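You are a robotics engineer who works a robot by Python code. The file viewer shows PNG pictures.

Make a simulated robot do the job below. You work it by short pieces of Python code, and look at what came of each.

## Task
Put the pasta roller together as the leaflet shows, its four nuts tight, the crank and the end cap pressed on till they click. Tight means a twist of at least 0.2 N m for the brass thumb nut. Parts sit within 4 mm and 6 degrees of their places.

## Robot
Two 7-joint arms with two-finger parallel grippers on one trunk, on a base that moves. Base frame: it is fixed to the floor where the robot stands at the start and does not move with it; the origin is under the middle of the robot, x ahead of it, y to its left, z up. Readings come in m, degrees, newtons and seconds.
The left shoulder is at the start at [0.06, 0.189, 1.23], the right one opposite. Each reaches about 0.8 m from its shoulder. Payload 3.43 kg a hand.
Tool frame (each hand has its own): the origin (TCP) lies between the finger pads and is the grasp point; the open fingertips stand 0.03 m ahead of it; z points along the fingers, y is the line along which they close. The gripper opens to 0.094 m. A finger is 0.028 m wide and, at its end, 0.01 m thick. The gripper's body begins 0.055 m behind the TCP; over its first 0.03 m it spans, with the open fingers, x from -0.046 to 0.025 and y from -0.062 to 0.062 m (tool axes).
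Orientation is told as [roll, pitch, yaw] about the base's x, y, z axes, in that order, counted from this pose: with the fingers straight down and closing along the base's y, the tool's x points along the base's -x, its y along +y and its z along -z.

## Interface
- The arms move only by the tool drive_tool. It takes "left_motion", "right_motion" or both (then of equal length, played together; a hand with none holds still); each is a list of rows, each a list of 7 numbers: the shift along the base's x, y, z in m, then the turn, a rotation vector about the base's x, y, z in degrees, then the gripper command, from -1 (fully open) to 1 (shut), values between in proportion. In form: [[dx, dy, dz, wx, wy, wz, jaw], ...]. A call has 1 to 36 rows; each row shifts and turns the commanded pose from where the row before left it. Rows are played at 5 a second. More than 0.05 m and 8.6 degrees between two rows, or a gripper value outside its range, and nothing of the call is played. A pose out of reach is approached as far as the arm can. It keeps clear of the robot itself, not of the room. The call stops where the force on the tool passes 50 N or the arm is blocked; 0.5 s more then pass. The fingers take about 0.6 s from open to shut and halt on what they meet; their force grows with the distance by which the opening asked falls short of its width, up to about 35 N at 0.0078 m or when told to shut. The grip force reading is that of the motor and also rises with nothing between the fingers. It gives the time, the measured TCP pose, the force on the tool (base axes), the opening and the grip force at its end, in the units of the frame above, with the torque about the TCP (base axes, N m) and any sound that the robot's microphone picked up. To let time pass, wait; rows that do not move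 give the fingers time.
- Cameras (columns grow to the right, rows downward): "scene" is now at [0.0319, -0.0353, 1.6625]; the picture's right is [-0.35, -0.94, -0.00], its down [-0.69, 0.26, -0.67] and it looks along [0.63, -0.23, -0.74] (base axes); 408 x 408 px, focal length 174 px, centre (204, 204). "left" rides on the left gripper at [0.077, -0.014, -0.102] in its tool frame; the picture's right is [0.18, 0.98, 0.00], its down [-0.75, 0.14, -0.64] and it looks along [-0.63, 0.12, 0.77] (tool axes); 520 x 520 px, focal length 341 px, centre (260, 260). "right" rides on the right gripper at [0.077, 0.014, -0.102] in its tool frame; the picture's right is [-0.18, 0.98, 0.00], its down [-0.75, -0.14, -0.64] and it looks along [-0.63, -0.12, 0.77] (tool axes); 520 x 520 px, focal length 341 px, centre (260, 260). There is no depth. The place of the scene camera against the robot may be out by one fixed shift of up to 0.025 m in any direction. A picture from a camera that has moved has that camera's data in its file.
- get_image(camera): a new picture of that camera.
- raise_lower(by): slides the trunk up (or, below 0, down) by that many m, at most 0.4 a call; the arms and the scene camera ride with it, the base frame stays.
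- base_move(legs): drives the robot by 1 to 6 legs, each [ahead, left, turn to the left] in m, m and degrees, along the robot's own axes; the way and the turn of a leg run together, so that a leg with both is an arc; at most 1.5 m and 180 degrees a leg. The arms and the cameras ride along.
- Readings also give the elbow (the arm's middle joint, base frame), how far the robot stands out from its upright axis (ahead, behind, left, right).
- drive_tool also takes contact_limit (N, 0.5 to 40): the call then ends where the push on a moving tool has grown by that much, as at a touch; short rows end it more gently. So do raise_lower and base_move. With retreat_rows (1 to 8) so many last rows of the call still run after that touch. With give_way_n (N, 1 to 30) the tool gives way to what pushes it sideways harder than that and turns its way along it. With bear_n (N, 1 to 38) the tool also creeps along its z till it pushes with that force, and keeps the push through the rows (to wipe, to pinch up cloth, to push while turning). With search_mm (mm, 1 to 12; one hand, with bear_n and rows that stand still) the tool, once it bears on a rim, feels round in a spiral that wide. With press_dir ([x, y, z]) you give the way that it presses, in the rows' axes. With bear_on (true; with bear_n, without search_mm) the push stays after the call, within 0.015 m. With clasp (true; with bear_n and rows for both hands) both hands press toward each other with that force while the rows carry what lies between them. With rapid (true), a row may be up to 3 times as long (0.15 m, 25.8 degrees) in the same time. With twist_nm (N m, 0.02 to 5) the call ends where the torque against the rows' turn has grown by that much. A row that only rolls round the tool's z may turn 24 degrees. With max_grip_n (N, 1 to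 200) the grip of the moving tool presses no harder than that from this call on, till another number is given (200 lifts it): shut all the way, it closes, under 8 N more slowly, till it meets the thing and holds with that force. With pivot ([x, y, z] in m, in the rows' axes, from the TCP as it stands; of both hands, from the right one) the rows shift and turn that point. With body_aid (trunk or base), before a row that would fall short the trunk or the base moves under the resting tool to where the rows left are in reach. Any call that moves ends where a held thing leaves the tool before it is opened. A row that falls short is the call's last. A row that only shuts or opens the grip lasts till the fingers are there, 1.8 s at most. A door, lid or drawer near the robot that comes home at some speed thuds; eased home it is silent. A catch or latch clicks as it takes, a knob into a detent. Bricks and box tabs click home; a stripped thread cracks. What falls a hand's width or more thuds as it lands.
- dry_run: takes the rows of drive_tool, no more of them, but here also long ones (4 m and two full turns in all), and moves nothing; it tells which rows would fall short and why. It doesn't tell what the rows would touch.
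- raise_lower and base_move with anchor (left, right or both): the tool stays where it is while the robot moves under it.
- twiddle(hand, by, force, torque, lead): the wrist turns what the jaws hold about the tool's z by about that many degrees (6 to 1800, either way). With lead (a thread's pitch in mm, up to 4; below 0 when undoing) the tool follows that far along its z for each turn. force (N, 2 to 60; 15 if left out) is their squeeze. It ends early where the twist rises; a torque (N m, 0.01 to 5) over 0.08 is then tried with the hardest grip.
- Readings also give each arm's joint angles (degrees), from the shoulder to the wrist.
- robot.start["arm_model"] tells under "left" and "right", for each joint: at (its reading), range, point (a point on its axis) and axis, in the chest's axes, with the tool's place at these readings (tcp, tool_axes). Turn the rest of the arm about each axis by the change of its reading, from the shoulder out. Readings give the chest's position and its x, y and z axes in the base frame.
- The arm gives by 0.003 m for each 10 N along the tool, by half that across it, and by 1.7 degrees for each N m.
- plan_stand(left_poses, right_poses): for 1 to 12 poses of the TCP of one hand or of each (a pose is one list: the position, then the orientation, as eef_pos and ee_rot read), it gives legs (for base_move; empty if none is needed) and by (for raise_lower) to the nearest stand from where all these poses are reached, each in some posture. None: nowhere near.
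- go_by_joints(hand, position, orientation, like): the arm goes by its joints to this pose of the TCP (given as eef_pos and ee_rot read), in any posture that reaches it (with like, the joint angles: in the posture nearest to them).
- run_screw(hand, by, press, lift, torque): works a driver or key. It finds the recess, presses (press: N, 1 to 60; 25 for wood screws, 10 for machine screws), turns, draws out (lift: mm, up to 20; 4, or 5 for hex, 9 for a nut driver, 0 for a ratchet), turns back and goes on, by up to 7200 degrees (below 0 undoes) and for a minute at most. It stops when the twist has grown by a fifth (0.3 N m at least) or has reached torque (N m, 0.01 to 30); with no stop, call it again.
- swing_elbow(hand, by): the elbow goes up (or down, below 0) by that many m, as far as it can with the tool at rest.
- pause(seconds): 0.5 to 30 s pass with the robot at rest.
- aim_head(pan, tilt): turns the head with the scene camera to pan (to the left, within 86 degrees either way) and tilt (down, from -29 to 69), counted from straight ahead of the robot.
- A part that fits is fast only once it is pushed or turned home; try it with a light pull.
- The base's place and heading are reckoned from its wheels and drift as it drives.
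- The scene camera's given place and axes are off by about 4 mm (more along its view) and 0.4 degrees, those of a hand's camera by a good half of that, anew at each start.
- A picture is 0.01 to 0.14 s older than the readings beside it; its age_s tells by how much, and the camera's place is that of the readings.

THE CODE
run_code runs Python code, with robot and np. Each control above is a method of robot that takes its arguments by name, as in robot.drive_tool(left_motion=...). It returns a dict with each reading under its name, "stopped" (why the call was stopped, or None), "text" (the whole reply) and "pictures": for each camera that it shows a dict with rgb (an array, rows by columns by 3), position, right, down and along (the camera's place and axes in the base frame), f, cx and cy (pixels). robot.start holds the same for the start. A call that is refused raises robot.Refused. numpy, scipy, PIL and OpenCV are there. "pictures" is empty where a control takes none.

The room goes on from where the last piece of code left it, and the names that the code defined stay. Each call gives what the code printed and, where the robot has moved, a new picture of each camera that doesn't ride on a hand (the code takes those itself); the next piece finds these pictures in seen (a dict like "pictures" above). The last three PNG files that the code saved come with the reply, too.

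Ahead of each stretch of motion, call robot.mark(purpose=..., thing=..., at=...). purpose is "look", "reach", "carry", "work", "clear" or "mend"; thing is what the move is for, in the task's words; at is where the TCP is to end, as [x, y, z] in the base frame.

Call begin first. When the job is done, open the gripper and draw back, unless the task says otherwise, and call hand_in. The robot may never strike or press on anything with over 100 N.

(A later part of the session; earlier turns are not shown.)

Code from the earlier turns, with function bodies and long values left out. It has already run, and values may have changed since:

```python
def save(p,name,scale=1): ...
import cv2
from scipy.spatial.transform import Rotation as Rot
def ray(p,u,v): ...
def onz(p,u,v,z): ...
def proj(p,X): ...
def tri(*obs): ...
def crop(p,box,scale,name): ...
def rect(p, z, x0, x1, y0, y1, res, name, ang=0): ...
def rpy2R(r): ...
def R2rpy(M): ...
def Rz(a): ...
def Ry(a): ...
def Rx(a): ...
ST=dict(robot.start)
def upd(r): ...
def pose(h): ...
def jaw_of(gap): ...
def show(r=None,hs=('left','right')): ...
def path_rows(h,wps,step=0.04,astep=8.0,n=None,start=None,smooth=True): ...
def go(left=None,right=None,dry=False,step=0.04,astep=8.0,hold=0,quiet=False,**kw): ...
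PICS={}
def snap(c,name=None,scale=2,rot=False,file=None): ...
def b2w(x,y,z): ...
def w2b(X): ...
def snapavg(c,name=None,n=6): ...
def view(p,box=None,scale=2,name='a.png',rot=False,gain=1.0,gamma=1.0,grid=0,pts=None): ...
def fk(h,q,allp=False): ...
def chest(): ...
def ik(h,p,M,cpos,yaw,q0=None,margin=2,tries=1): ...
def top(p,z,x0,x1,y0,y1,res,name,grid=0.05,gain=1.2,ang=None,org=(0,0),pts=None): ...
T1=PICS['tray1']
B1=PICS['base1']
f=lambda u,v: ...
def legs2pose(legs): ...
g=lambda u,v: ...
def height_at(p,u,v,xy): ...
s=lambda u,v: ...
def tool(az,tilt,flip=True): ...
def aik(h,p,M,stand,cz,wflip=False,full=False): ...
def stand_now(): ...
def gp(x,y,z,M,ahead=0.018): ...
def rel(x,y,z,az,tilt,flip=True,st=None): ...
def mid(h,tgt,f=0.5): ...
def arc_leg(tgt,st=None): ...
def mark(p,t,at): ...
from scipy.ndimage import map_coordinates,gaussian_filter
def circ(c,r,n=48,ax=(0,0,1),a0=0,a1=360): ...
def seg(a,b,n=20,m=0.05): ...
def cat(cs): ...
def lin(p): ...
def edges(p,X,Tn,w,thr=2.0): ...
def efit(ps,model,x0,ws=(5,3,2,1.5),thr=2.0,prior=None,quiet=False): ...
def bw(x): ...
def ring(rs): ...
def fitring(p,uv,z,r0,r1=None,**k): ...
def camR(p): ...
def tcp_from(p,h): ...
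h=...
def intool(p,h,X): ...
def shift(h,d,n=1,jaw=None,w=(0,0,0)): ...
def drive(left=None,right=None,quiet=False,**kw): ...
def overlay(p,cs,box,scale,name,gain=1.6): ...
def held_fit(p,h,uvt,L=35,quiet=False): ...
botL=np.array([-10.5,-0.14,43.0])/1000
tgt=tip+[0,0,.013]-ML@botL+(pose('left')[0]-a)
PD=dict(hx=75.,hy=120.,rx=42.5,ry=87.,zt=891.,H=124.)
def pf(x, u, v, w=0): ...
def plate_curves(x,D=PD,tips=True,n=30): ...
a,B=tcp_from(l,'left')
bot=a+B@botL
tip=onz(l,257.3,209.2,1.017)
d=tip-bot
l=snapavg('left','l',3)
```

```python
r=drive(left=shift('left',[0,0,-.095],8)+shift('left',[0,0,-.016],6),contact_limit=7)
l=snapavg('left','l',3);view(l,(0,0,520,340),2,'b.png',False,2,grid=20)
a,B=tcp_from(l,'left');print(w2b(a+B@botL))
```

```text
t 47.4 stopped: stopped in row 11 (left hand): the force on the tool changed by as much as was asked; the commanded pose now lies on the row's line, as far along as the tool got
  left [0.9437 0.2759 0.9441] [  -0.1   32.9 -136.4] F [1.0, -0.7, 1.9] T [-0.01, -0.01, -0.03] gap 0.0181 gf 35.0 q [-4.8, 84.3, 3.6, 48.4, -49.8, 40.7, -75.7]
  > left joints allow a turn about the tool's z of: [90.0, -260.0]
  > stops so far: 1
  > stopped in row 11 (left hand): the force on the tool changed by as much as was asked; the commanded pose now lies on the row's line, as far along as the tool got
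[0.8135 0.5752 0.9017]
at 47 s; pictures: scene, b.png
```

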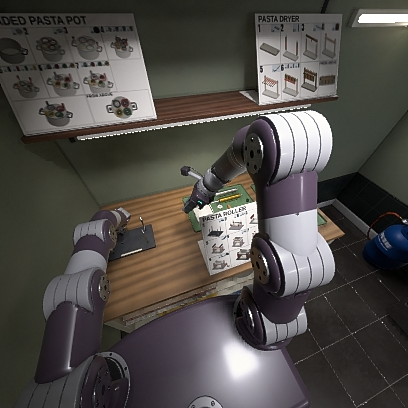

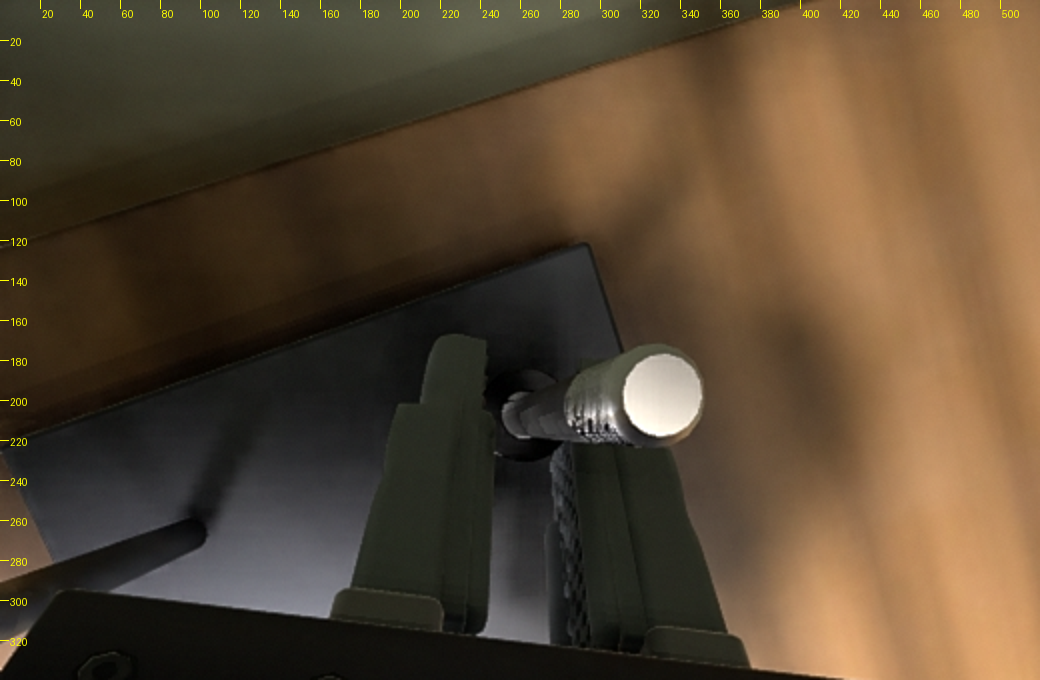

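```python
for z in(.891,.896,.90):
    c=onz(l,294,120.5,z);f_=onz(l,96.5,264.5,z);print(z,w2b(c),w2b(f_),np.linalg.norm(c-f_),height_at(l,331,197.3,b2w(*w2b(c)[:2],0)+b2w(-.0333,-.034,0)))
print(w2b(l['position']))
# spacer length from the earlier oblique pictures
p=PICS['t2a']
for zf in(.881,.885):
    ft=onz(p,483,84.8,zf);print(zf,height_at(p,503,74.3,ft))
    ft=onz(T1,*h(908,345),zf) if callable(h) else onz(T1,110+908/5,345/5,zf);print(height_at(T1,110+920/5,417/5,ft))
view(l,(200,150,370,260),7,'b.png',False,2.5,grid=10)
```

```text
0.891 [0.8483 0.6111 0.891 ] [0.7283 0.5749 0.891 ] 0.12525581339843866 (np.float64(1.021139939243192), np.float64(0.002625442306158729))
0.896 [0.8469 0.6101 0.896 ] [0.7303 0.575  0.896 ] 0.12177648524848192 (np.float64(1.024925423403172), np.float64(0.0014698860087580701))
0.9 [0.8458 0.6094 0.9   ] [0.7319 0.575  0.9   ] 0.11899302272851664 (np.float64(1.0279538107311554), np.float64(0.00054544097083789))
[0.799 0.577 1.071]
0.881 (np.float64(0.9165353811731796), np.float64(0.00021057193873731344))
(np.float64(0.9182521696335821), np.float64(0.0007136163185234327))
0.885 (np.float64(0.9202378272173648), np.float64(0.0002088087238430442))
(np.float64(0.9219132824865857), np.float64(0.0007071244711863796))
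at 47 s; pictures: b.png
```

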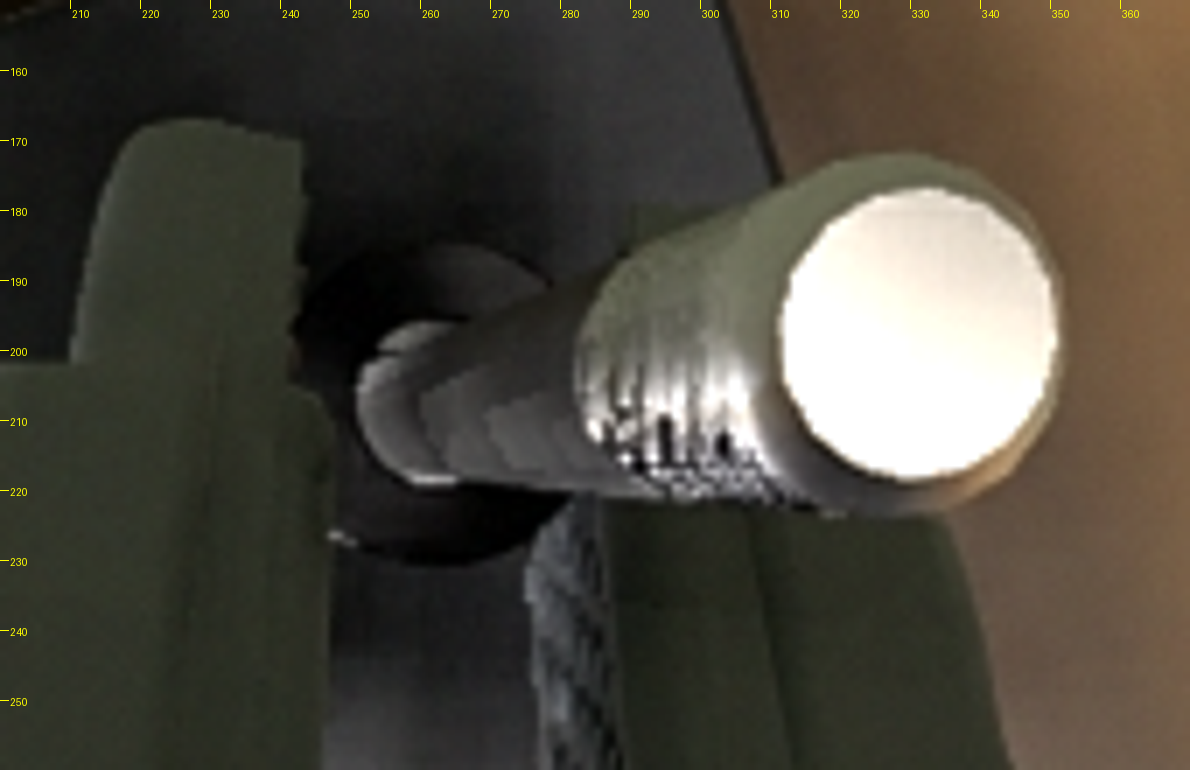

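```python
ALL=[l]
_sa=snapavg
def snapavg(c,name=None,n=4):
    p=_sa(c,name,n);p['cam']=c;p['t']=ST['time_s'];ALL.append(p);return p
ZTIP=1.02
pl_,Ml_=pose('left');pr_,Mr_=pose('right')
MR=tool(62,33);botR=np.array([-12.06,-2.23,44.05])/1000
tgt=b2w(.8165,.401,ZTIP+.012)-MR@botR
tl=rel(.50,.24,1.23,45,33)
mark('clear','spacer',tl[0])
drive(left=shift('left',[0,0,0],1,jaw_of(.034)),quiet=True)
wl=[(pl_-.045*Ml_[:,2],None),(pl_-.045*Ml_[:,2]+b2w(0,0,.12),None),(b2w(.72,.56,1.19),None),tl]
wr=[(b2w(.64,.23,1.225),None),(b2w(.68,.27,1.21),None),(b2w(.76,.35,1.15),MR),(tgt,MR)]
r=go(left=wl,right=wr,dry=True)
if 'every row' in r['text']:
    go(left=wl,right=wr,hold=1)
    r_=snapavg('right','r');view(r_,(0,0,520,340),2.5,'a.png',False,1.6,grid=20);view(r_,(215,170,295,245),10,'b.png',False,2,grid=10)
```

```text
11 rows; every row is in reach
t 51.4 stopped: None
  left [0.8013 0.3174 1.233 ] [   0.    33.2 -153.2] F [-1.0, -0.2, 0.7] T [0.0, 0.05, -0.04] gap 0.0339 gf 0.0 q [-5.1, 14.8, 12.8, 109.5, -53.5, 31.4, -86.1]
  right [0.8948 0.1086 1.0758] [   0.1   33.1 -136.6] F [-0.5, -0.9, -0.5] T [0.01, 0.0, 0.02] gap 0.0176 gf 35.0 q [-16.5, 71.8, -1.8, 54.9, 39.7, 37.1, 106.7]
  > left joints allow a turn about the tool's z of: [80.0, -270.0]
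  > right joints allow a turn about the tool's z of: [60.0, -290.0]
  > stops so far: 1
at 51 s; pictures: scene, a.png, b.png
```

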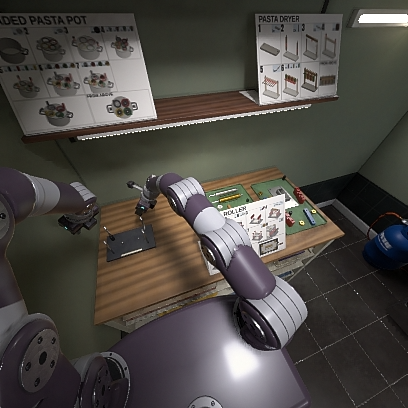

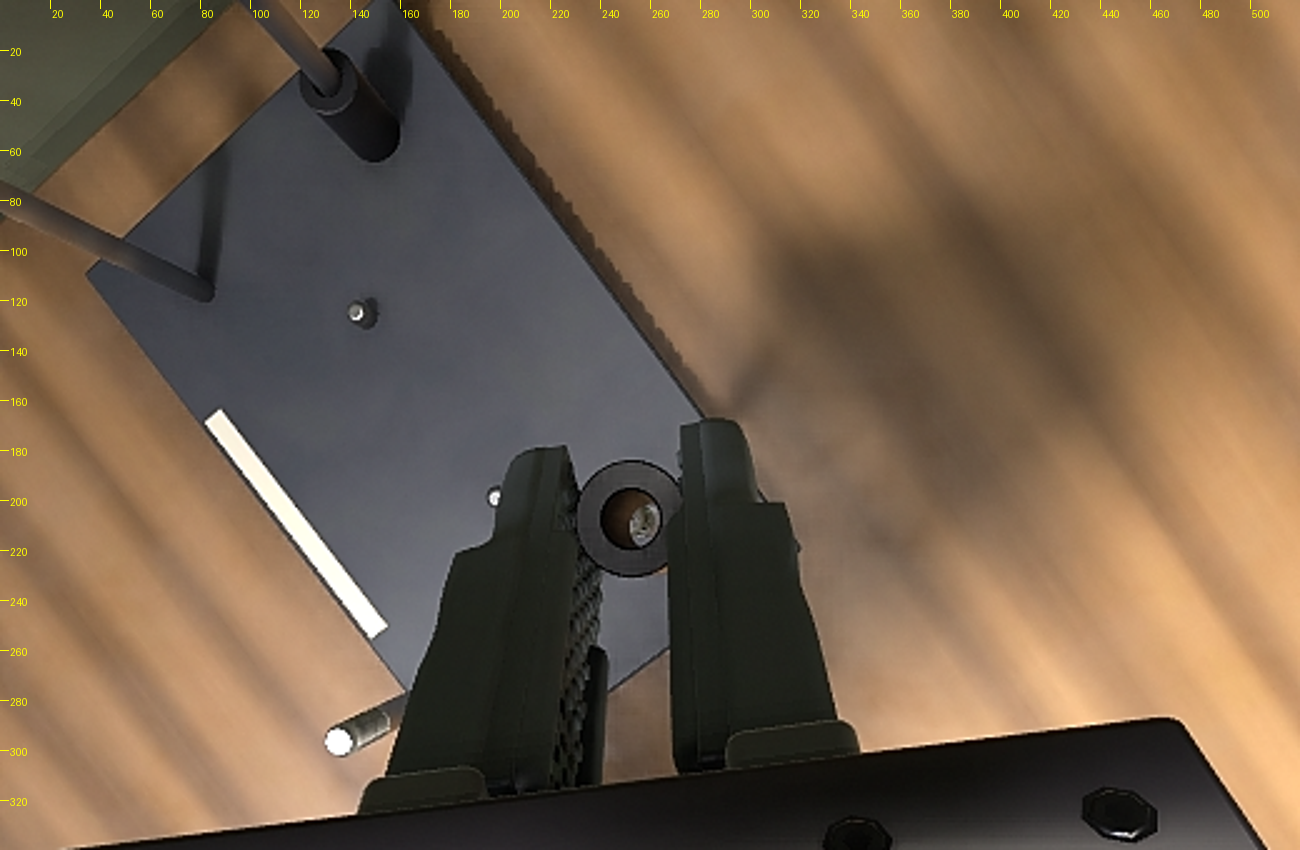

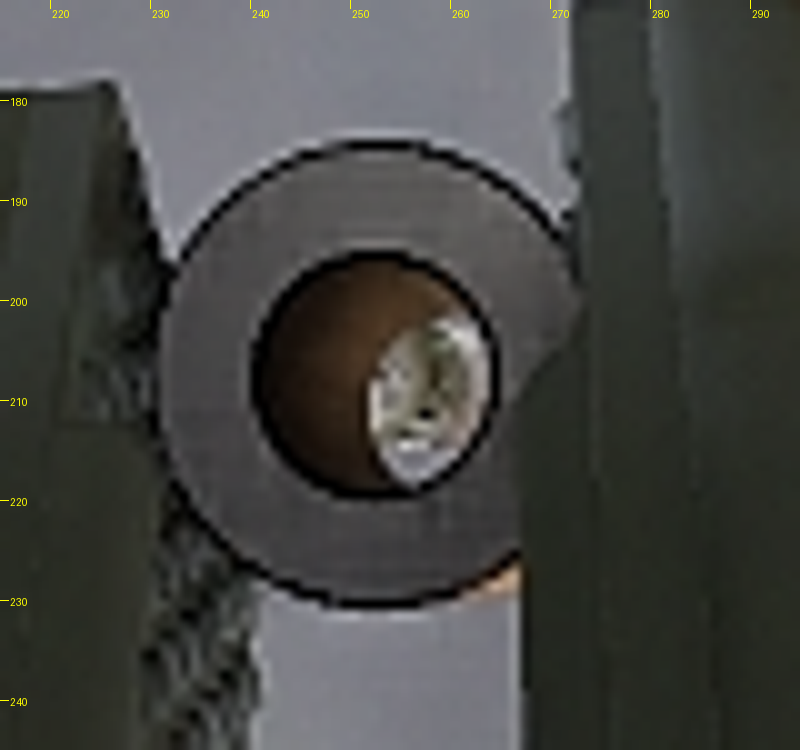

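```python
def gmask(p,poly):
    m=np.zeros((520,520),np.uint8);cv2.fillPoly(m,[np.array(poly,np.int32)],1);p['mask']=m>0
r_['mask']=None
gmask(r_,[(0,338),(140,322),(143,308),(156,305),(178,218),(195,214),(200,178),(230,175),(245,180),(270,165),(298,165),(305,197),(318,198),(346,288),(470,283),(520,340),(520,520),(0,520)])
gmask(B1,[(355,242),(378,192),(405,192),(520,300),(520,520),(0,520),(0,300),(380,300)])
def pmodel(x,D):
    cs=[];hx,hy=D['hx'],D['hy'];c=[(-hx,-hy),(-hx,hy),(hx,hy),(hx,-hy)]
    for i in range(4): cs.append(seg(pf(x,*c[i]),pf(x,*c[(i+1)%4]),30))
    c=[(D['l0'],-D['ly']),(D['l0'],D['ly']),(D['l1'],D['ly']),(D['l1'],-D['ly'])]
    for i in range(4): cs.append(seg(pf(x,*c[i],.3),pf(x,*c[(i+1)%4],.3),(20,5)[i%2],.15))
    for a in(-1,1):
        for b in(-1,1):
            cs.append(circ(pf(x,a*D['rx'],b*D['ry'],D['H']),.0031,16))
    return cat(cs)
for n,uv,z in(('FL',(34.5,109.5),.897),('lab',(81.8,168.8),.897),('lab',(88,163.5),.897),('lab',(154.8,250),.897),('lab',(148.3,255),.897),('tipFR',(135.3,296.7),1.02),('tipBR',(256,209),1.02),('peg',(142.3,124.7),.907),('pegfoot',(145.3,125.3),.897),('footFL',(81.3,116.3),.897),('spfoot',(150,54.8),.897)):
    print(n,w2b(onz(r_,*uv,z)))
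print(height_at(r_,131,32,onz(r_,150,54.8,.897)),height_at(r_,142.3,124.7,onz(r_,145.3,125.3,.897)))
PD=dict(hx=74.,hy=118.,rx=42.,ry=85.5,H=123.,l0=-69.,l1=-60.5,ly=50.)
keys=list(PD)
def m2(x,p):
    D=dict(zip(keys,x[8:]));return pmodel(x[:4] if p is r_ else x[4:8],D)
x0=[775,489,0.5,897,768,496,1.1,897]+[PD[k] for k in keys]
x=efit([r_,B1],m2,x0,ws=(8,5,3,2,1.5),prior=[0,0,0,5,0,0,0,0]+[0]*8)
overlay(r_,m2(x,r_),(0,0,340,340),3.5,'a.png');overlay(B1,m2(x,B1),(200,90,430,270),5,'b.png')
a,B=tcp_from(r_,'right');print('bottom',w2b(a+B@botR))
```

```text
FL [0.6972 0.6087 0.897 ]
lab [0.6988 0.5406 0.897 ]
lab [0.7067 0.5405 0.897 ]
lab [0.7074 0.4408 0.897 ]
lab [0.6993 0.4409 0.897 ]
tipFR [0.7305 0.4056 1.02  ]
tipBR [0.8153 0.4034 1.02  ]
peg [0.7711 0.5298 0.907 ]
pegfoot [0.771  0.5325 0.897 ]
footFL [0.7288 0.5759 0.897 ]
spfoot [0.8116 0.5752 0.897 ]
(np.float64(0.9329062014675349), np.float64(0.000788485821231443)) (np.float64(0.9021266290192922), np.float64(0.0009083704521748563))
   fit [771.55 489.99   0.07 897.   769.16 496.4    1.   896.41  72.85 119.49  41.84  84.27 121.64 -64.42 -64.42  50.19] n 303 / 468 inl 287 med 0.11
bottom [0.8178 0.4001 1.0305]
at 51 s; pictures: a.png, b.png
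```

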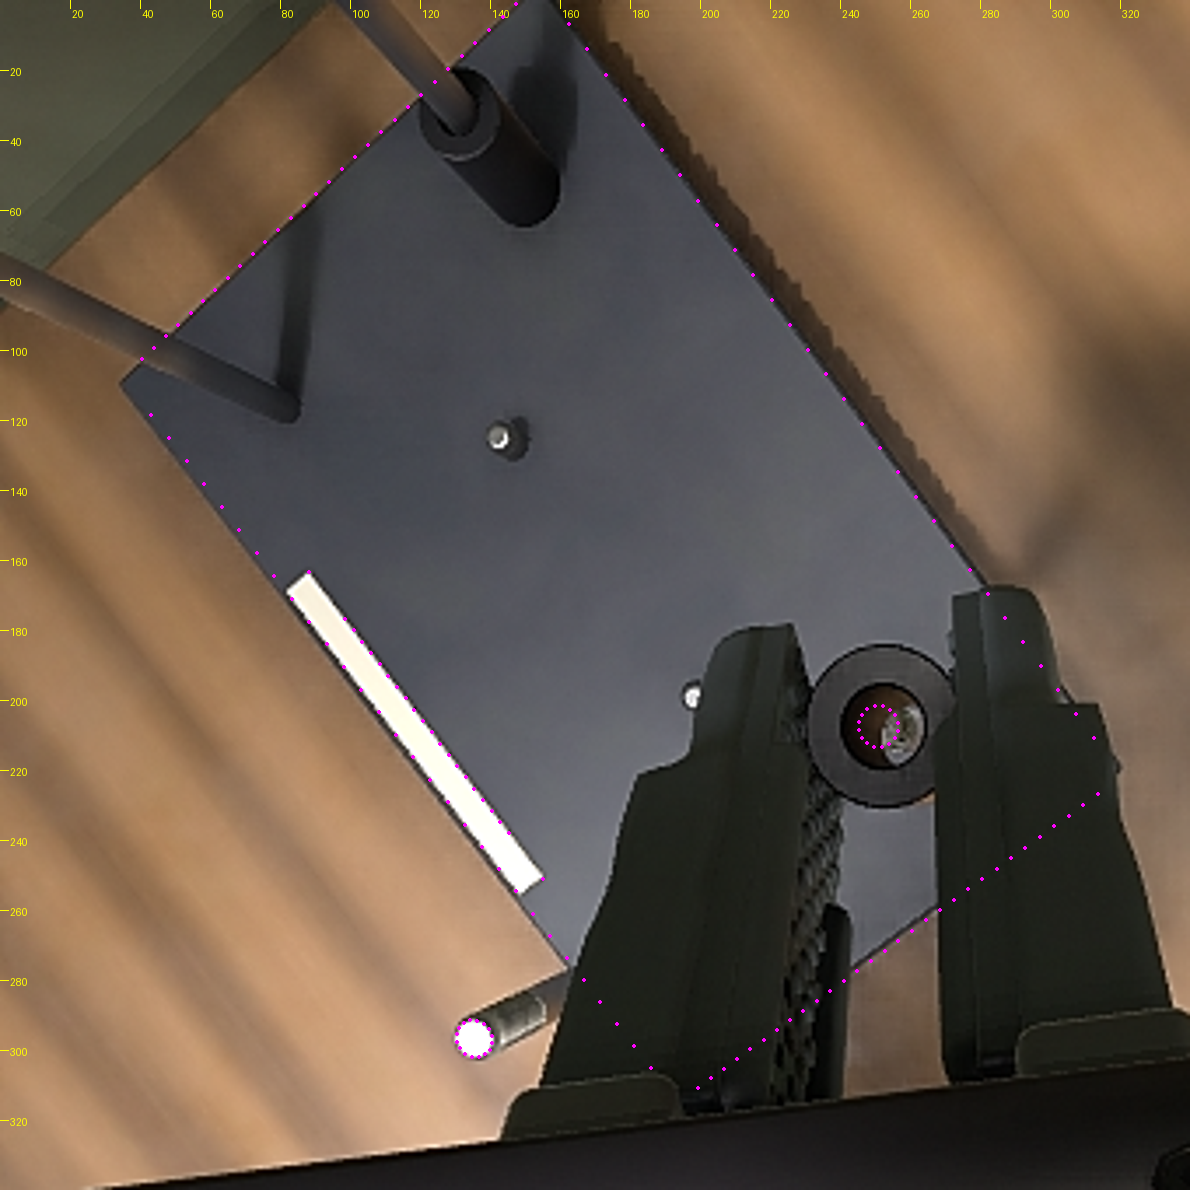

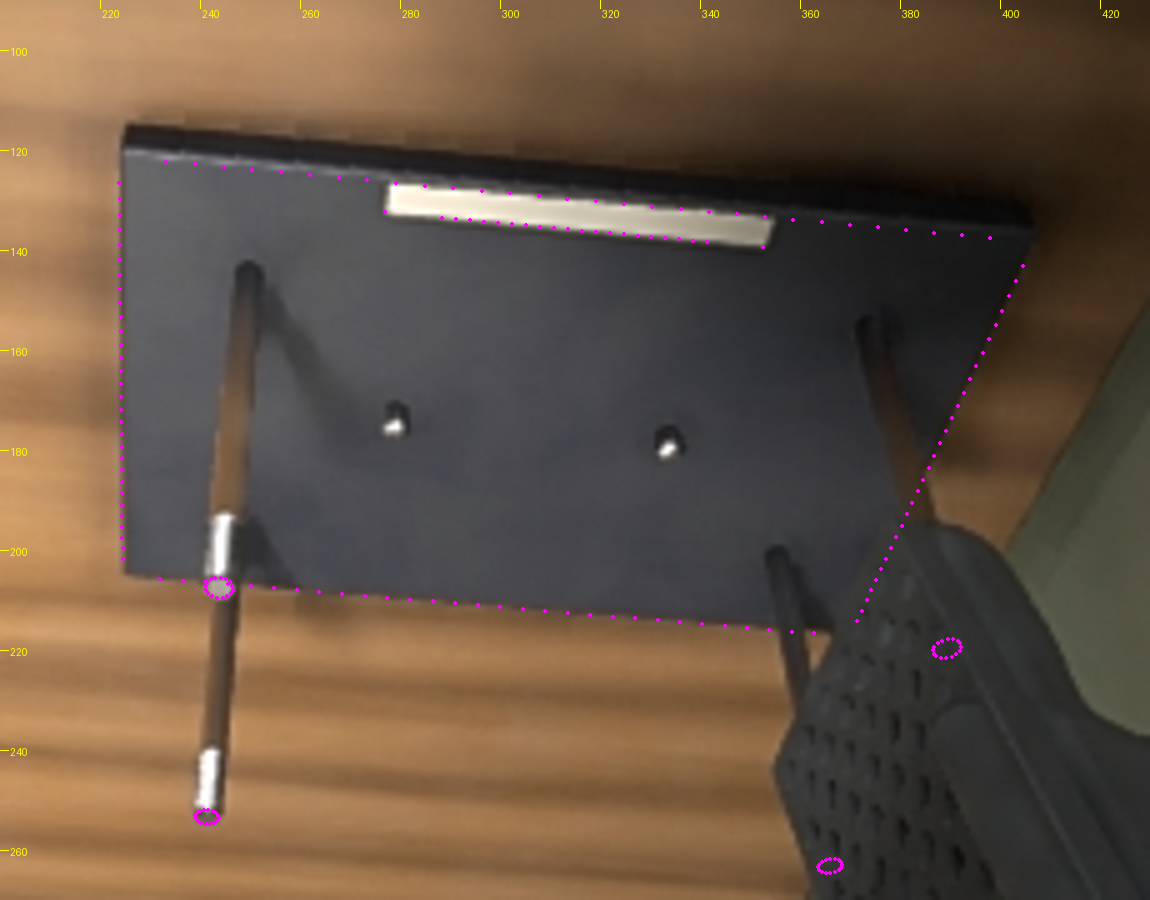

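```python
PD=dict(hx=74.3,hy=119.3,rx=42.,ry=85.,H=122.,l0=-73.,l1=-65.,ly=50.)
x0=[772,490,0.2,897,769,496.4,1.0,896.4]+[PD[k] for k in keys]
x=efit([r_,B1],m2,x0,ws=(2,1.5,1.5),prior=[0,0,0,5,0,0,0,0]+[0]*8)
tip=pf(x[:4],x[10],-x[11],x[12]);a,B=tcp_from(r_,'right');d=tip-(a+B@botR);print(w2b(d)*1000)
mark('carry','spacer',pose('right')[0]-[0,0,.13])
d[2]=-0.004
drive(right=shift('right',d,2))
r_=snapavg('right','r');view(r_,(215,170,295,245),10,'b.png',False,2,grid=10)
gmask(r_,[(0,338),(140,322),(143,308),(156,305),(178,218),(195,214),(200,178),(230,175),(245,180),(270,165),(298,165),(305,197),(318,198),(346,288),(470,283),(520,340),(520,520),(0,520)])
PD=dict(zip(keys,x[8:]));PX=efit(r_,lambda y,p:pmodel(y,PD),x[:4],ws=(3,2,1.5))
tip=pf(PX,PD['rx'],-PD['ry'],PD['H']);a,B=tcp_from(r_,'right');print(w2b(tip-(a+B@botR))*1000,proj(r_,tip))
```

```text
fit [771.59 489.97   0.09 897.   768.92 496.38   0.97 896.56  72.83 119.49  41.82  84.26 121.76 -72.72 -64.41  50.35] n 303 / 468 inl 288 med 0.13
[ -4.2583   5.7189 -11.7111]
t 52.1 stopped: None
  right [0.892  0.1155 1.0708] [   0.2   33.2 -136.6] F [-0.6, -0.1, -0.1] T [0.05, 0.0, -0.02] gap 0.0176 gf 35.0 q [-17.2, 71.5, -1.3, 55.6, 40.4, 35.9, 106.3]
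  > right joints allow a turn about the tool's z of: [60.0, -290.0]
  > stops so far: 1
   fit [770.87 489.95  -0.06 897.3 ] n 127 / 234 inl 119 med 0.09
[-0.7076 -0.2055 -8.0129] [262.2792 212.3731]
at 52 s; pictures: scene, b.png
```

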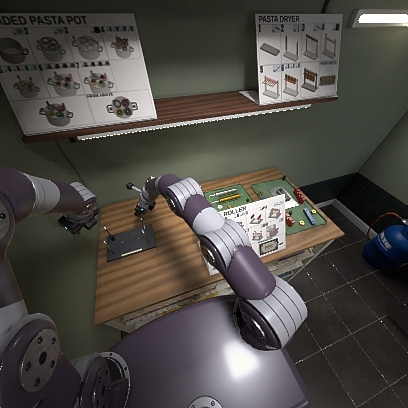

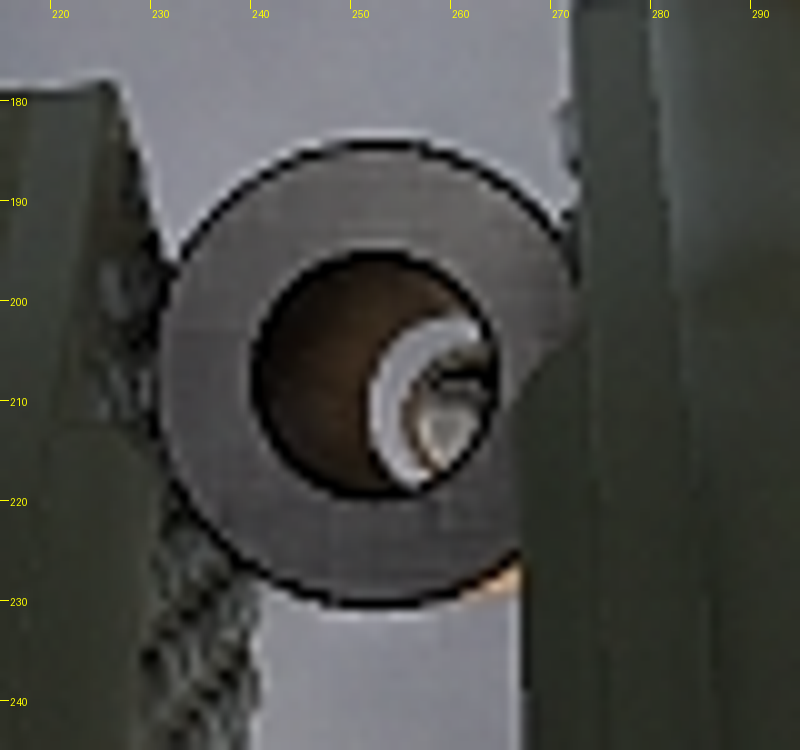

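```python
r=drive(right=shift('right',b2w(-.0004,0,-.004))+shift('right',[0,0,-.118],12)+shift('right',[0,0,-.014],5),contact_limit=7)
r_=snapavg('right','r',2);a,B=tcp_from(r_,'right');print(w2b(a+B@botR));view(r_,(0,0,520,340),1.5,'a.png',False,2)
```

```text
t 58.6 stopped: stopped in row 18 (right hand): the force on the tool changed by as much as was asked; the commanded pose now lies on the row's line, as far along as the tool got
  right [0.8918 0.1165 0.9433] [   0.1   33.4 -136.4] F [1.6, -2.3, 3.1] T [0.0, -0.06, -0.06] gap 0.0176 gf 35.1 q [-17.1, 93.7, -2.6, 37.1, 43.1, 34.1, 103.2]
  > right joints allow a turn about the tool's z of: [60.0, -290.0]
  > stops so far: 1
  > stopped in row 18 (right hand): the force on the tool changed by as much as was asked; the commanded pose now lies on the row's line, as far along as the tool got
[0.8139 0.4063 0.8995]
at 59 s; pictures: scene, a.png
```

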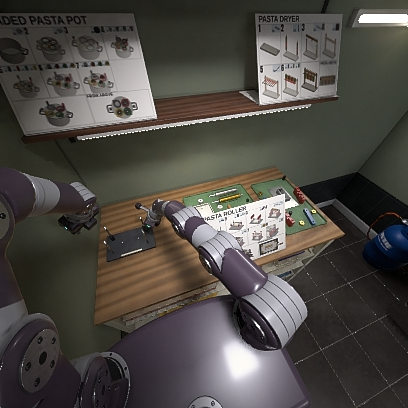

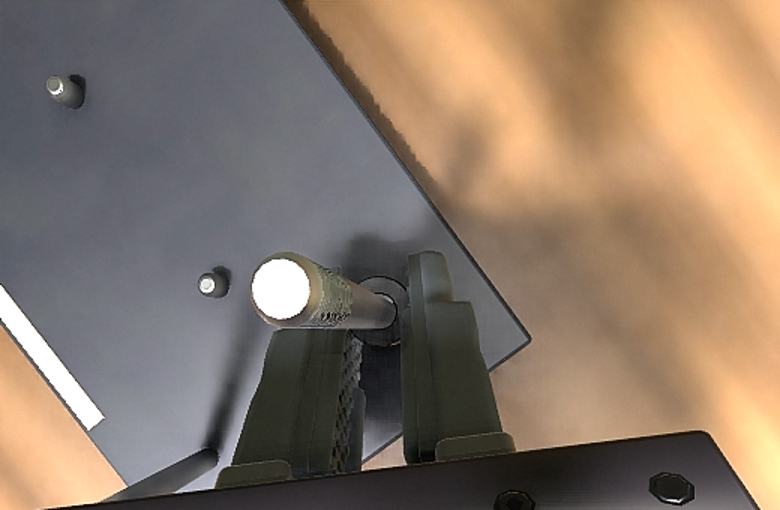

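```python
def release(h,gap,back=.045,up=.12):
    p,M=pose(h);drive(**{h:shift(h,[0,0,0],1,jaw_of(gap))},quiet=True)
    return [(p-back*M[:,2],None),(p-back*M[:,2]+[0,0,up],None)]
tr=rel(.44,-.17,1.23,70,33)
mark('clear','spacer',tr[0])
wr=release('right',.034)+[(b2w(.70,.30,1.22),None),tr]
go(right=wr)
mark('reach','spacers',b2w(.94,-.592,.93))
a=(0.11,-0.3,0);b=(0.14,-0.6,-25)
r=upd(robot.base_move(legs=[arc_leg(a),arc_leg(b,a)]));print(r['stopped'],stand_now())
l=snapavg('left','l',2);r_=snapavg('right','r',2)
top(l,0.922,0.5,1.0,-0.7,-0.25,0.0005,'a.png',0.05)
ML=tool(8,33);MR=tool(72,33)
print(aik('left',gp(.94,-.592,.916,ML),ML,stand_now(),1.3),aik('right',gp(.646,-.419,.916,MR),MR,stand_now(),1.3))
```

```text
t 62.8 stopped: None
  right [ 0.6138 -0.0506  1.2294] [   0.2   33.1 -128.2] F [-0.3, 0.4, -0.1] T [0.03, 0.0, -0.01] gap 0.0337 gf 0.1 q [15.0, 11.5, 16.4, 111.0, 46.9, 48.3, 60.9]
  > right joints allow a turn about the tool's z of: [110.0, -240.0]
  > stops so far: 1
stopped in leg 2: the robot was blocked (the scanner: something stands in the base's way); the commanded pose is now the measured one (np.float64(0.16422046233751358), np.float64(-0.5320884698521978), -20.1)
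(-99.0, None) (29.0, array([-43.,  79.,   5.,  63.,  69.,  26.,  69.]))
at 72 s; pictures: scene, a.png
```

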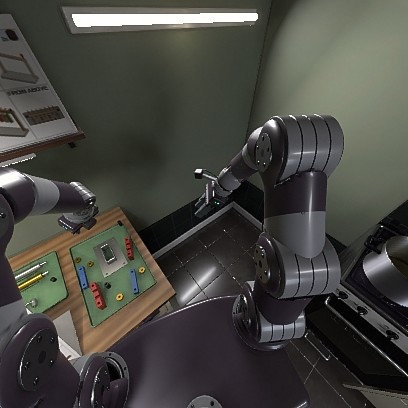

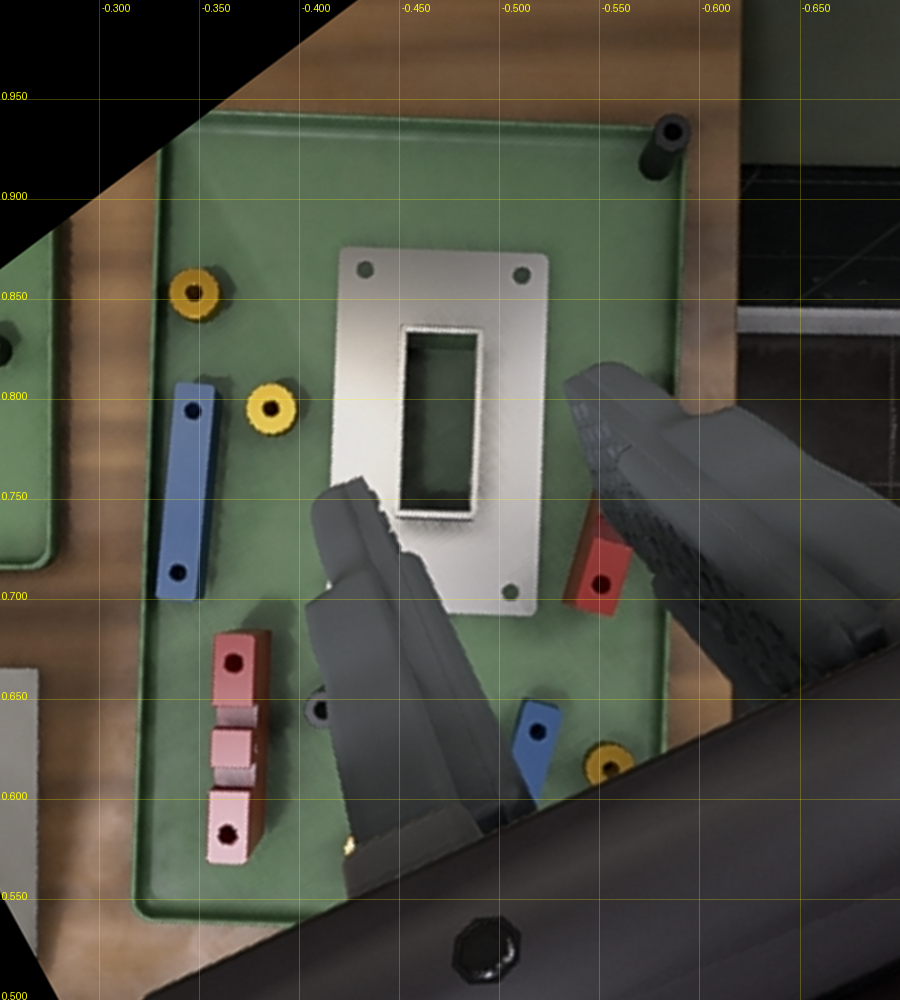

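```python
for cz in(1.3,1.25):
  for az in(-10,-5,0,5,10):
    for t in(33,37):
        M=tool(az,t);print(cz,az,t,aik('left',gp(.9335,-.5865,.916,M,.02),M,stand_now(),cz),aik('left',gp(.9335,-.5865,.98,M,.02),M,stand_now(),cz)[0])
print(ST['chest position'])
```

```text
1.3 -10 33 (-99.0, None) 13.0
1.3 -10 37 (20.3, array([   0.,   98.,   -6.,   35.,  -22.,   17., -151.])) 23.8
1.3 -5 33 (-99.0, None) 23.5
1.3 -5 37 (25.0, array([  -1.,   98.,    0.,   27.,  -28.,   21., -141.])) 33.8
1.3 0 33 (-99.0, None) 24.9
1.3 0 37 (21.7, array([  -2.,  102.,   -4.,   24.,  -31.,   26., -134.])) 31.9
1.3 5 33 (-99.0, None) 20.9
1.3 5 37 (-99.0, None) 27.3
1.3 10 33 (-99.0, None) 14.9
1.3 10 37 (-99.0, None) 22.5
1.25 -10 33 (13.0, array([   0.,   89.,   -3.,   40.,  -14.,   23., -159.])) 12.4
1.25 -10 37 (23.8, array([   0.,   85.,    1.,   44.,  -24.,   15., -148.])) 20.9
1.25 -5 33 (23.1, array([  -1.,   88.,    1.,   34.,  -20.,   26., -149.])) 23.1
1.25 -5 37 (32.5, array([  -1.,   82.,   11.,   35.,  -30.,   20., -138.])) 32.3
1.25 0 33 (24.9, array([  -2.,   90.,    0.,   31.,  -24.,   30., -140.])) 24.9
1.25 0 37 (31.9, array([  -2.,   85.,    7.,   35.,  -36.,   23., -128.])) 31.0
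1.25 5 33 (20.0, array([  -3.,   94.,   -3.,   27.,  -26.,   35., -134.])) 20.9
1.25 5 37 (27.3, array([  -3.,   88.,    4.,   33.,  -38.,   28., -122.])) 27.3
1.25 10 33 (-99.0, None) 16.6
1.25 10 37 (21.8, array([  -4.,   93.,   -1.,   30.,  -38.,   33., -118.])) 22.5
[-0.0147, -0.5632, 1.3028]
at 72 s; pictures: none, as the robot has not moved
```

```python
ML=tool(-4,37)
hl=gp(.9335,-.5865,.965,ML,.02)
r=go(left=[(hl+b2w(-.03,0,.05),ML),(hl,ML),(hl-[0,0,.05],ML)],dry=True)
if 'every row' in r['text']:
    go(left=[(hl+b2w(-.03,0,.05),ML),(hl,ML)],hold=1)
    l=snapavg('left','l');x,uv=fitring(l,proj(l,b2w(.9335,-.5865,.922)),.922,9.3,4.8,ws=(10,6,3,2,1.5))
    overlay(l,circ(bw([x[0],x[1],922]),.009),(140,110,380,330),3.5,'a.png')
```

```text
12 rows; every row is in reach
t 74.9 stopped: None
  left [ 0.6865 -0.8503  0.9823] [  0.2  37.1 157.7] F [-0.1, 0.4, 0.7] T [0.02, 0.01, -0.03] gap 0.0339 gf 0.1 q [-1.2, 88.4, -7.6, 50.3, -38.7, 16.4, -128.4]
  > left joints allow a turn about the tool's z of: [40.0, -320.0]
  > stops so far: 2
   fit [ 934.22 -588.39    7.07    7.07] n 64 / 96 inl 44 med 0.46
at 75 s; pictures: scene, a.png
```

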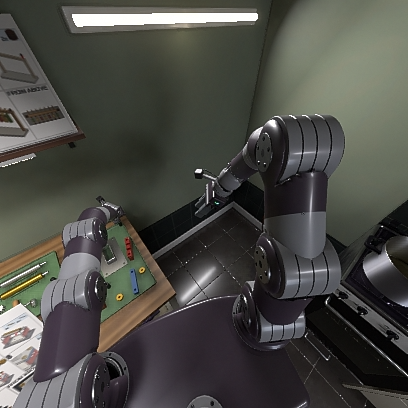

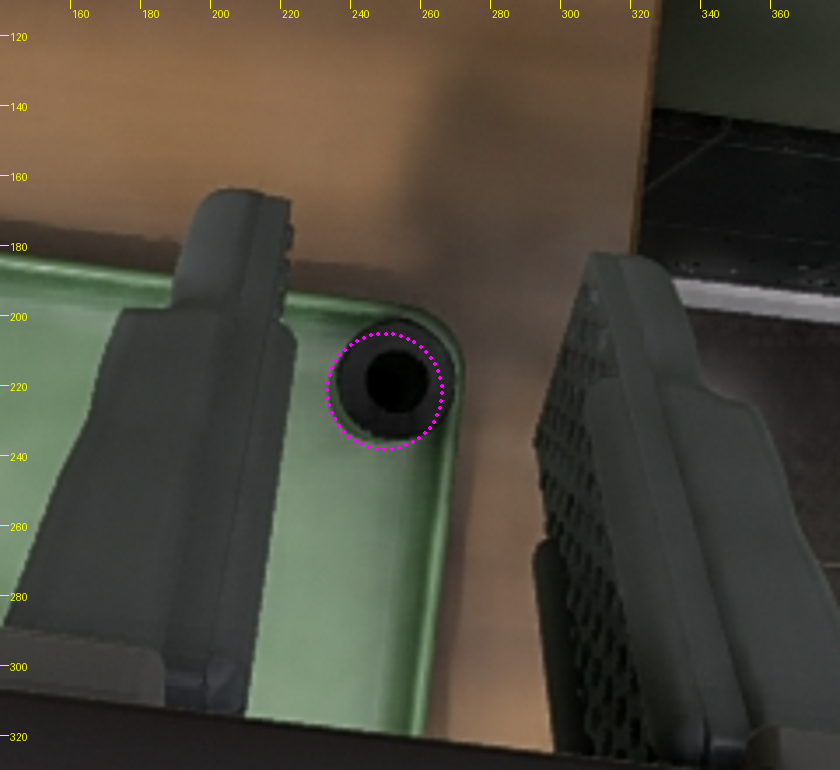

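```python
def gradmag(p):
    if 'gx' not in p:
        p['gx']=[cv2.Sobel(c,cv2.CV_64F,1,0,ksize=3)/8 for c in lin(p)];p['gy']=[cv2.Sobel(c,cv2.CV_64F,0,1,ksize=3)/8 for c in lin(p)]
    return p['gx'],p['gy']
def score(p,X,Tn,cap=12):
    gx,gy=gradmag(p);uv=proj(p,X);t=proj(p,X+1e-4*Tn)-uv;t/=np.linalg.norm(t,axis=1,keepdims=True)+1e-12
    co=[uv[:,1]-.5,uv[:,0]-.5];s=0
    for a,b in zip(gx,gy): s=s+(-map_coordinates(a,co,order=1)*t[:,1]+map_coordinates(b,co,order=1)*t[:,0])**2
    s=np.minimum(np.sqrt(s/3),cap)
    if p.get('mask') is not None: s=s*~p['mask'][np.clip(uv[:,1].astype(int),0,519),np.clip(uv[:,0].astype(int),0,519)]
    return s.mean()
def coarse(p,model,x0,rng=8,st=.7):
    X,Tn=model(np.array(x0,float),p);best=(-1,0,0)
    for dx in np.arange(-rng,rng+.01,st):
        for dy in np.arange(-rng,rng+.01,st):
            s=score(p,X+b2w(dx/1000,dy/1000,0),Tn)
            if s>best[0]: best=(s,dx,dy)
    x=np.array(x0,float);x[0]+=best[1];x[1]+=best[2];return x
def findring(p,xy,z,rs,rng=8):
    m=lambda x,p:cat([circ(bw([x[0],x[1],z*1000]),r/1000) for r in rs])
    x=coarse(p,m,[xy[0]*1000,xy[1]*1000],rng);x=efit(p,m,x,ws=(2,1.5));return bw([x[0],x[1],z*1000]),m(x,p)
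YOFF={'left':0.0,'right':-0.0024}
def to_point(h,p,X,M,pt):
    """shift and turn that bring the tool point pt (as the camera sees it) to X, with orientation M"""
    a,B=tcp_from(p,h);return np.array(X)-M@np.array(pt)-a,np.degrees(Rot.from_matrix(M@B.T).as_rotvec())
X,cs=findring(l,(.9335,-.5865),.922,(9.1,4.85));print(proj(l,X),w2b(X))
X[2]=.917;d,w=to_point('left',l,X,ML,(0,0,.02));print(d,w)
mark('reach','spacer',pose('left')[0]+d)
r=drive(left=shift('left',d+[0,0,.012],2,w=w)+shift('left',[0,0,-.012],2),contact_limit=6)
if not r['stopped']:
    drive(left=shift('left',[0,0,0],1,1))
l=snapavg('left','l');view(l,(170,130,350,300),4,'a.png',False,1.8,grid=20)
```

```text
fit [ 935.92 -590.19] n 94 / 96 inl 73 med 0.21
[253.517  219.0807] [ 0.9359 -0.5902  0.922 ]
[ 0.0012 -0.0022 -0.0482] [ 0.0859 -0.0276  0.0342]
t 77.9 stopped: None
  left [ 0.6891 -0.8511  0.9341] [  0.1  37.1 157.6] F [-0.4, -0.8, -1.1] T [0.0, 0.04, -0.01] gap 0.0339 gf 0.0 q [-1.1, 101.0, -10.0, 36.5, -32.2, 19.3, -135.4]
  > left joints allow a turn about the tool's z of: [30.0, -320.0]
  > stops so far: 2
t 78.7 stopped: None
  left [ 0.6892 -0.8516  0.9339] [  0.1  37.1 157.6] F [0.9, 0.2, 1.1] T [-0.02, 0.03, -0.01] gap 0.0179 gf 34.7 q [-1.1, 100.9, -10.1, 36.5, -32.0, 19.4, -135.6]
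  > left joints allow a turn about the tool's z of: [30.0, -320.0]
  > stops so far: 2
at 79 s; pictures: scene, a.png
```

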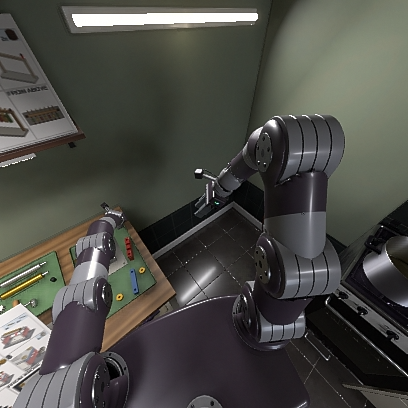

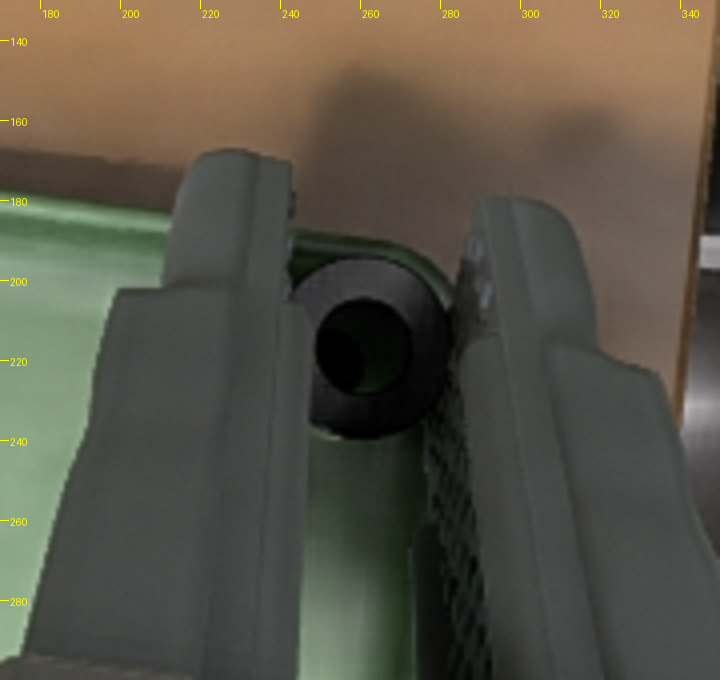

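```python
pl_,Ml_=pose('left');MR=tool(72,33)
hr=gp(.645,-.415,.975,MR,.02)
wl=[(pl_+[0,0,.07],None),(b2w(.84,-.45,1.17),None),(b2w(.76,-.25,1.235),tool(30,37)),(b2w(.755,-.24,1.235),None)]
pr_,Mr_=pose('right');print(w2b(pr_))
wr=[(b2w(.53,-.82,1.22),None),(b2w(.54,-.78,1.21),None),(b2w(.56,-.72,1.19),None),(b2w(.57,-.68,1.17),None),(b2w(.58,-.63,1.15),None),(b2w(.60,-.58,1.13),None),(hr+b2w(0,-.03,.04),MR),(hr,MR,jaw_of(.032))]
r=go(left=wl,right=wr,dry=True,step=.045)
if 'every row' in r['text']:
    mark('reach','spacer',hr-[0,0,.06])
    go(left=wl,right=wr,hold=1,step=.045)
    r_=snapavg('right','r');X,cs=findring(r_,(.645,-.415),.922,(9.1,4.85));print(w2b(X));overlay(r_,cs,(60,0,460,330),3,'a.png')
```

```text
[ 0.51   -0.8481  1.2285]
16 rows; every row is in reach
t 83.3 stopped: None
  left [ 0.637  -0.4643  1.2333] [  -0.2   37.  -168.6] F [0.3, -1.0, 0.5] T [0.01, -0.03, 0.0] gap 0.0179 gf 35.3 q [32.6, 19.5, 8.8, 109.5, -59.3, 12.1, -107.4]
  right [ 0.4786 -0.6049  0.9898] [   0.1   32.8 -126.6] F [-0.5, 0.4, 0.5] T [0.02, -0.03, 0.0] gap 0.0316 gf 0.0 q [-44.6, 66.9, 12.7, 64.0, 63.1, 26.4, 77.2]
  > left joints allow a turn about the tool's z of: [70.0, -320.0]
  > right joints allow a turn about the tool's z of: [90.0, -280.0]
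  > stops so far: 2
   fit [ 641.46 -412.03] n 96 / 96 inl 70 med 0.27
[ 0.6415 -0.412   0.922 ]
at 83 s; pictures: scene, a.png
```

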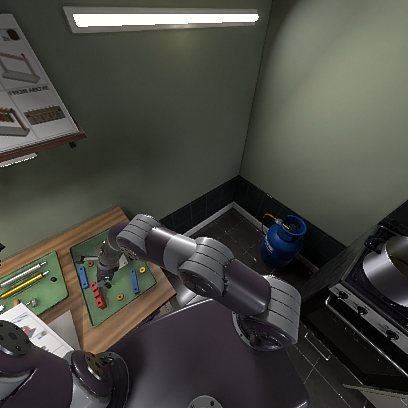

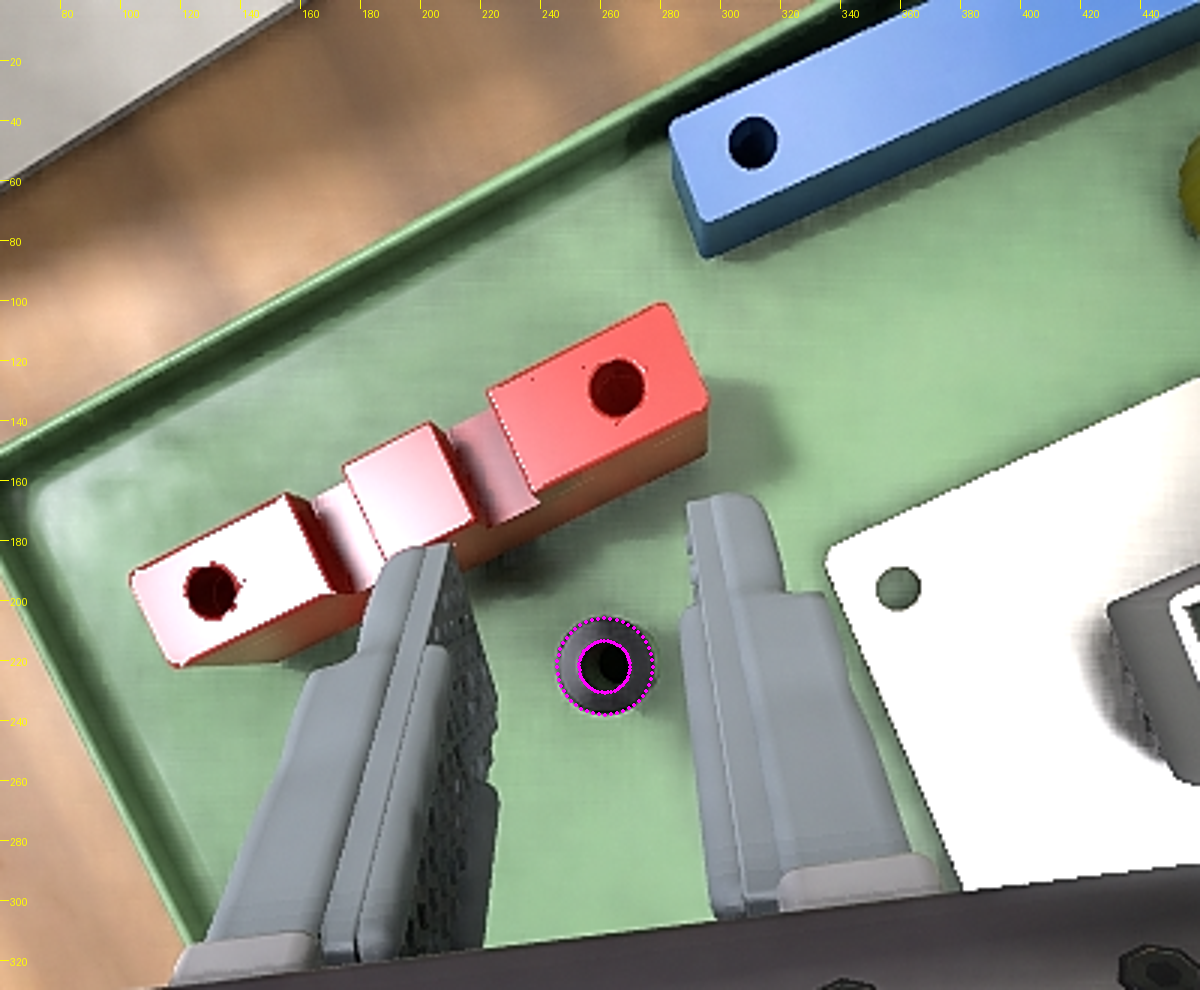

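```python
for uv in((130.3,197),(265.3,129),(118,222),(295.5,136)): print(w2b(onz(r_,*uv,.931)))
print(height_at(r_,295,150.5,onz(r_,295.7,135.5,.931)))
MR=tool(82,33);X[2]=.915;d,w=to_point('right',r_,X,MR,(0,YOFF['right'],.02));print(d,w)
r=drive(right=shift('right',d+[0,0,.03],2,w=w,jaw=jaw_of(.03))+shift('right',[0,0,-.03],2,jaw=jaw_of(.03))+shift('right',[0,0,0],1,jaw=jaw_of(.03)))
r_=snapavg('right','r',2);X,cs=findring(r_,w2b(X),.922,(9.1,4.85),5);X[2]=.915;t=intool(r_,'right',X);print(t*1000)
dy=t[1]-YOFF['right']
drive(right=(shift('right',MR[:,1]*dy) if abs(dy)>.0012 else [])+shift('right',[0,0,0],1,1))
r_=snapavg('right','r');view(r_,(170,130,350,300),4,'a.png',False,1.6,grid=20)
```

```text
[ 0.583  -0.3664  0.931 ]
[ 0.6661 -0.3698  0.931 ]
[ 0.5696 -0.3751  0.931 ]
[ 0.6784 -0.3805  0.931 ]
(np.float64(0.888767508400081), np.float64(0.00020482480248631223))
[-0.0021 -0.0013 -0.057 ] [ 0.3371  0.0774 10.1321]
t 84.5 stopped: None
  right [ 0.4742 -0.6046  0.9331] [  -0.4   33.1 -116.5] F [0.5, 0.1, 0.3] T [0.05, 0.0, 0.01] gap 0.0295 gf 0.1 q [-43.0, 80.2, 9.2, 52.4, 57.2, 34.0, 73.3]
  > right joints allow a turn about the tool's z of: [100.0, -260.0]
  > stops so far: 2
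   fit [ 643.21 -413.22] n 96 / 96 inl 50 med 0.49
[-0.722  -0.4903 20.4779]
t 85.2 stopped: None
  right [ 0.4748 -0.6076  0.9334] [  -0.5   32.8 -116.6] F [0.1, 0.5, -0.5] T [0.01, 0.02, 0.01] gap 0.0176 gf 35.0 q [-42.8, 80.0, 9.2, 52.5, 57.1, 34.1, 73.4]
  > right joints allow a turn about the tool's z of: [100.0, -260.0]
  > stops so far: 2
at 85 s; pictures: scene, a.png
```

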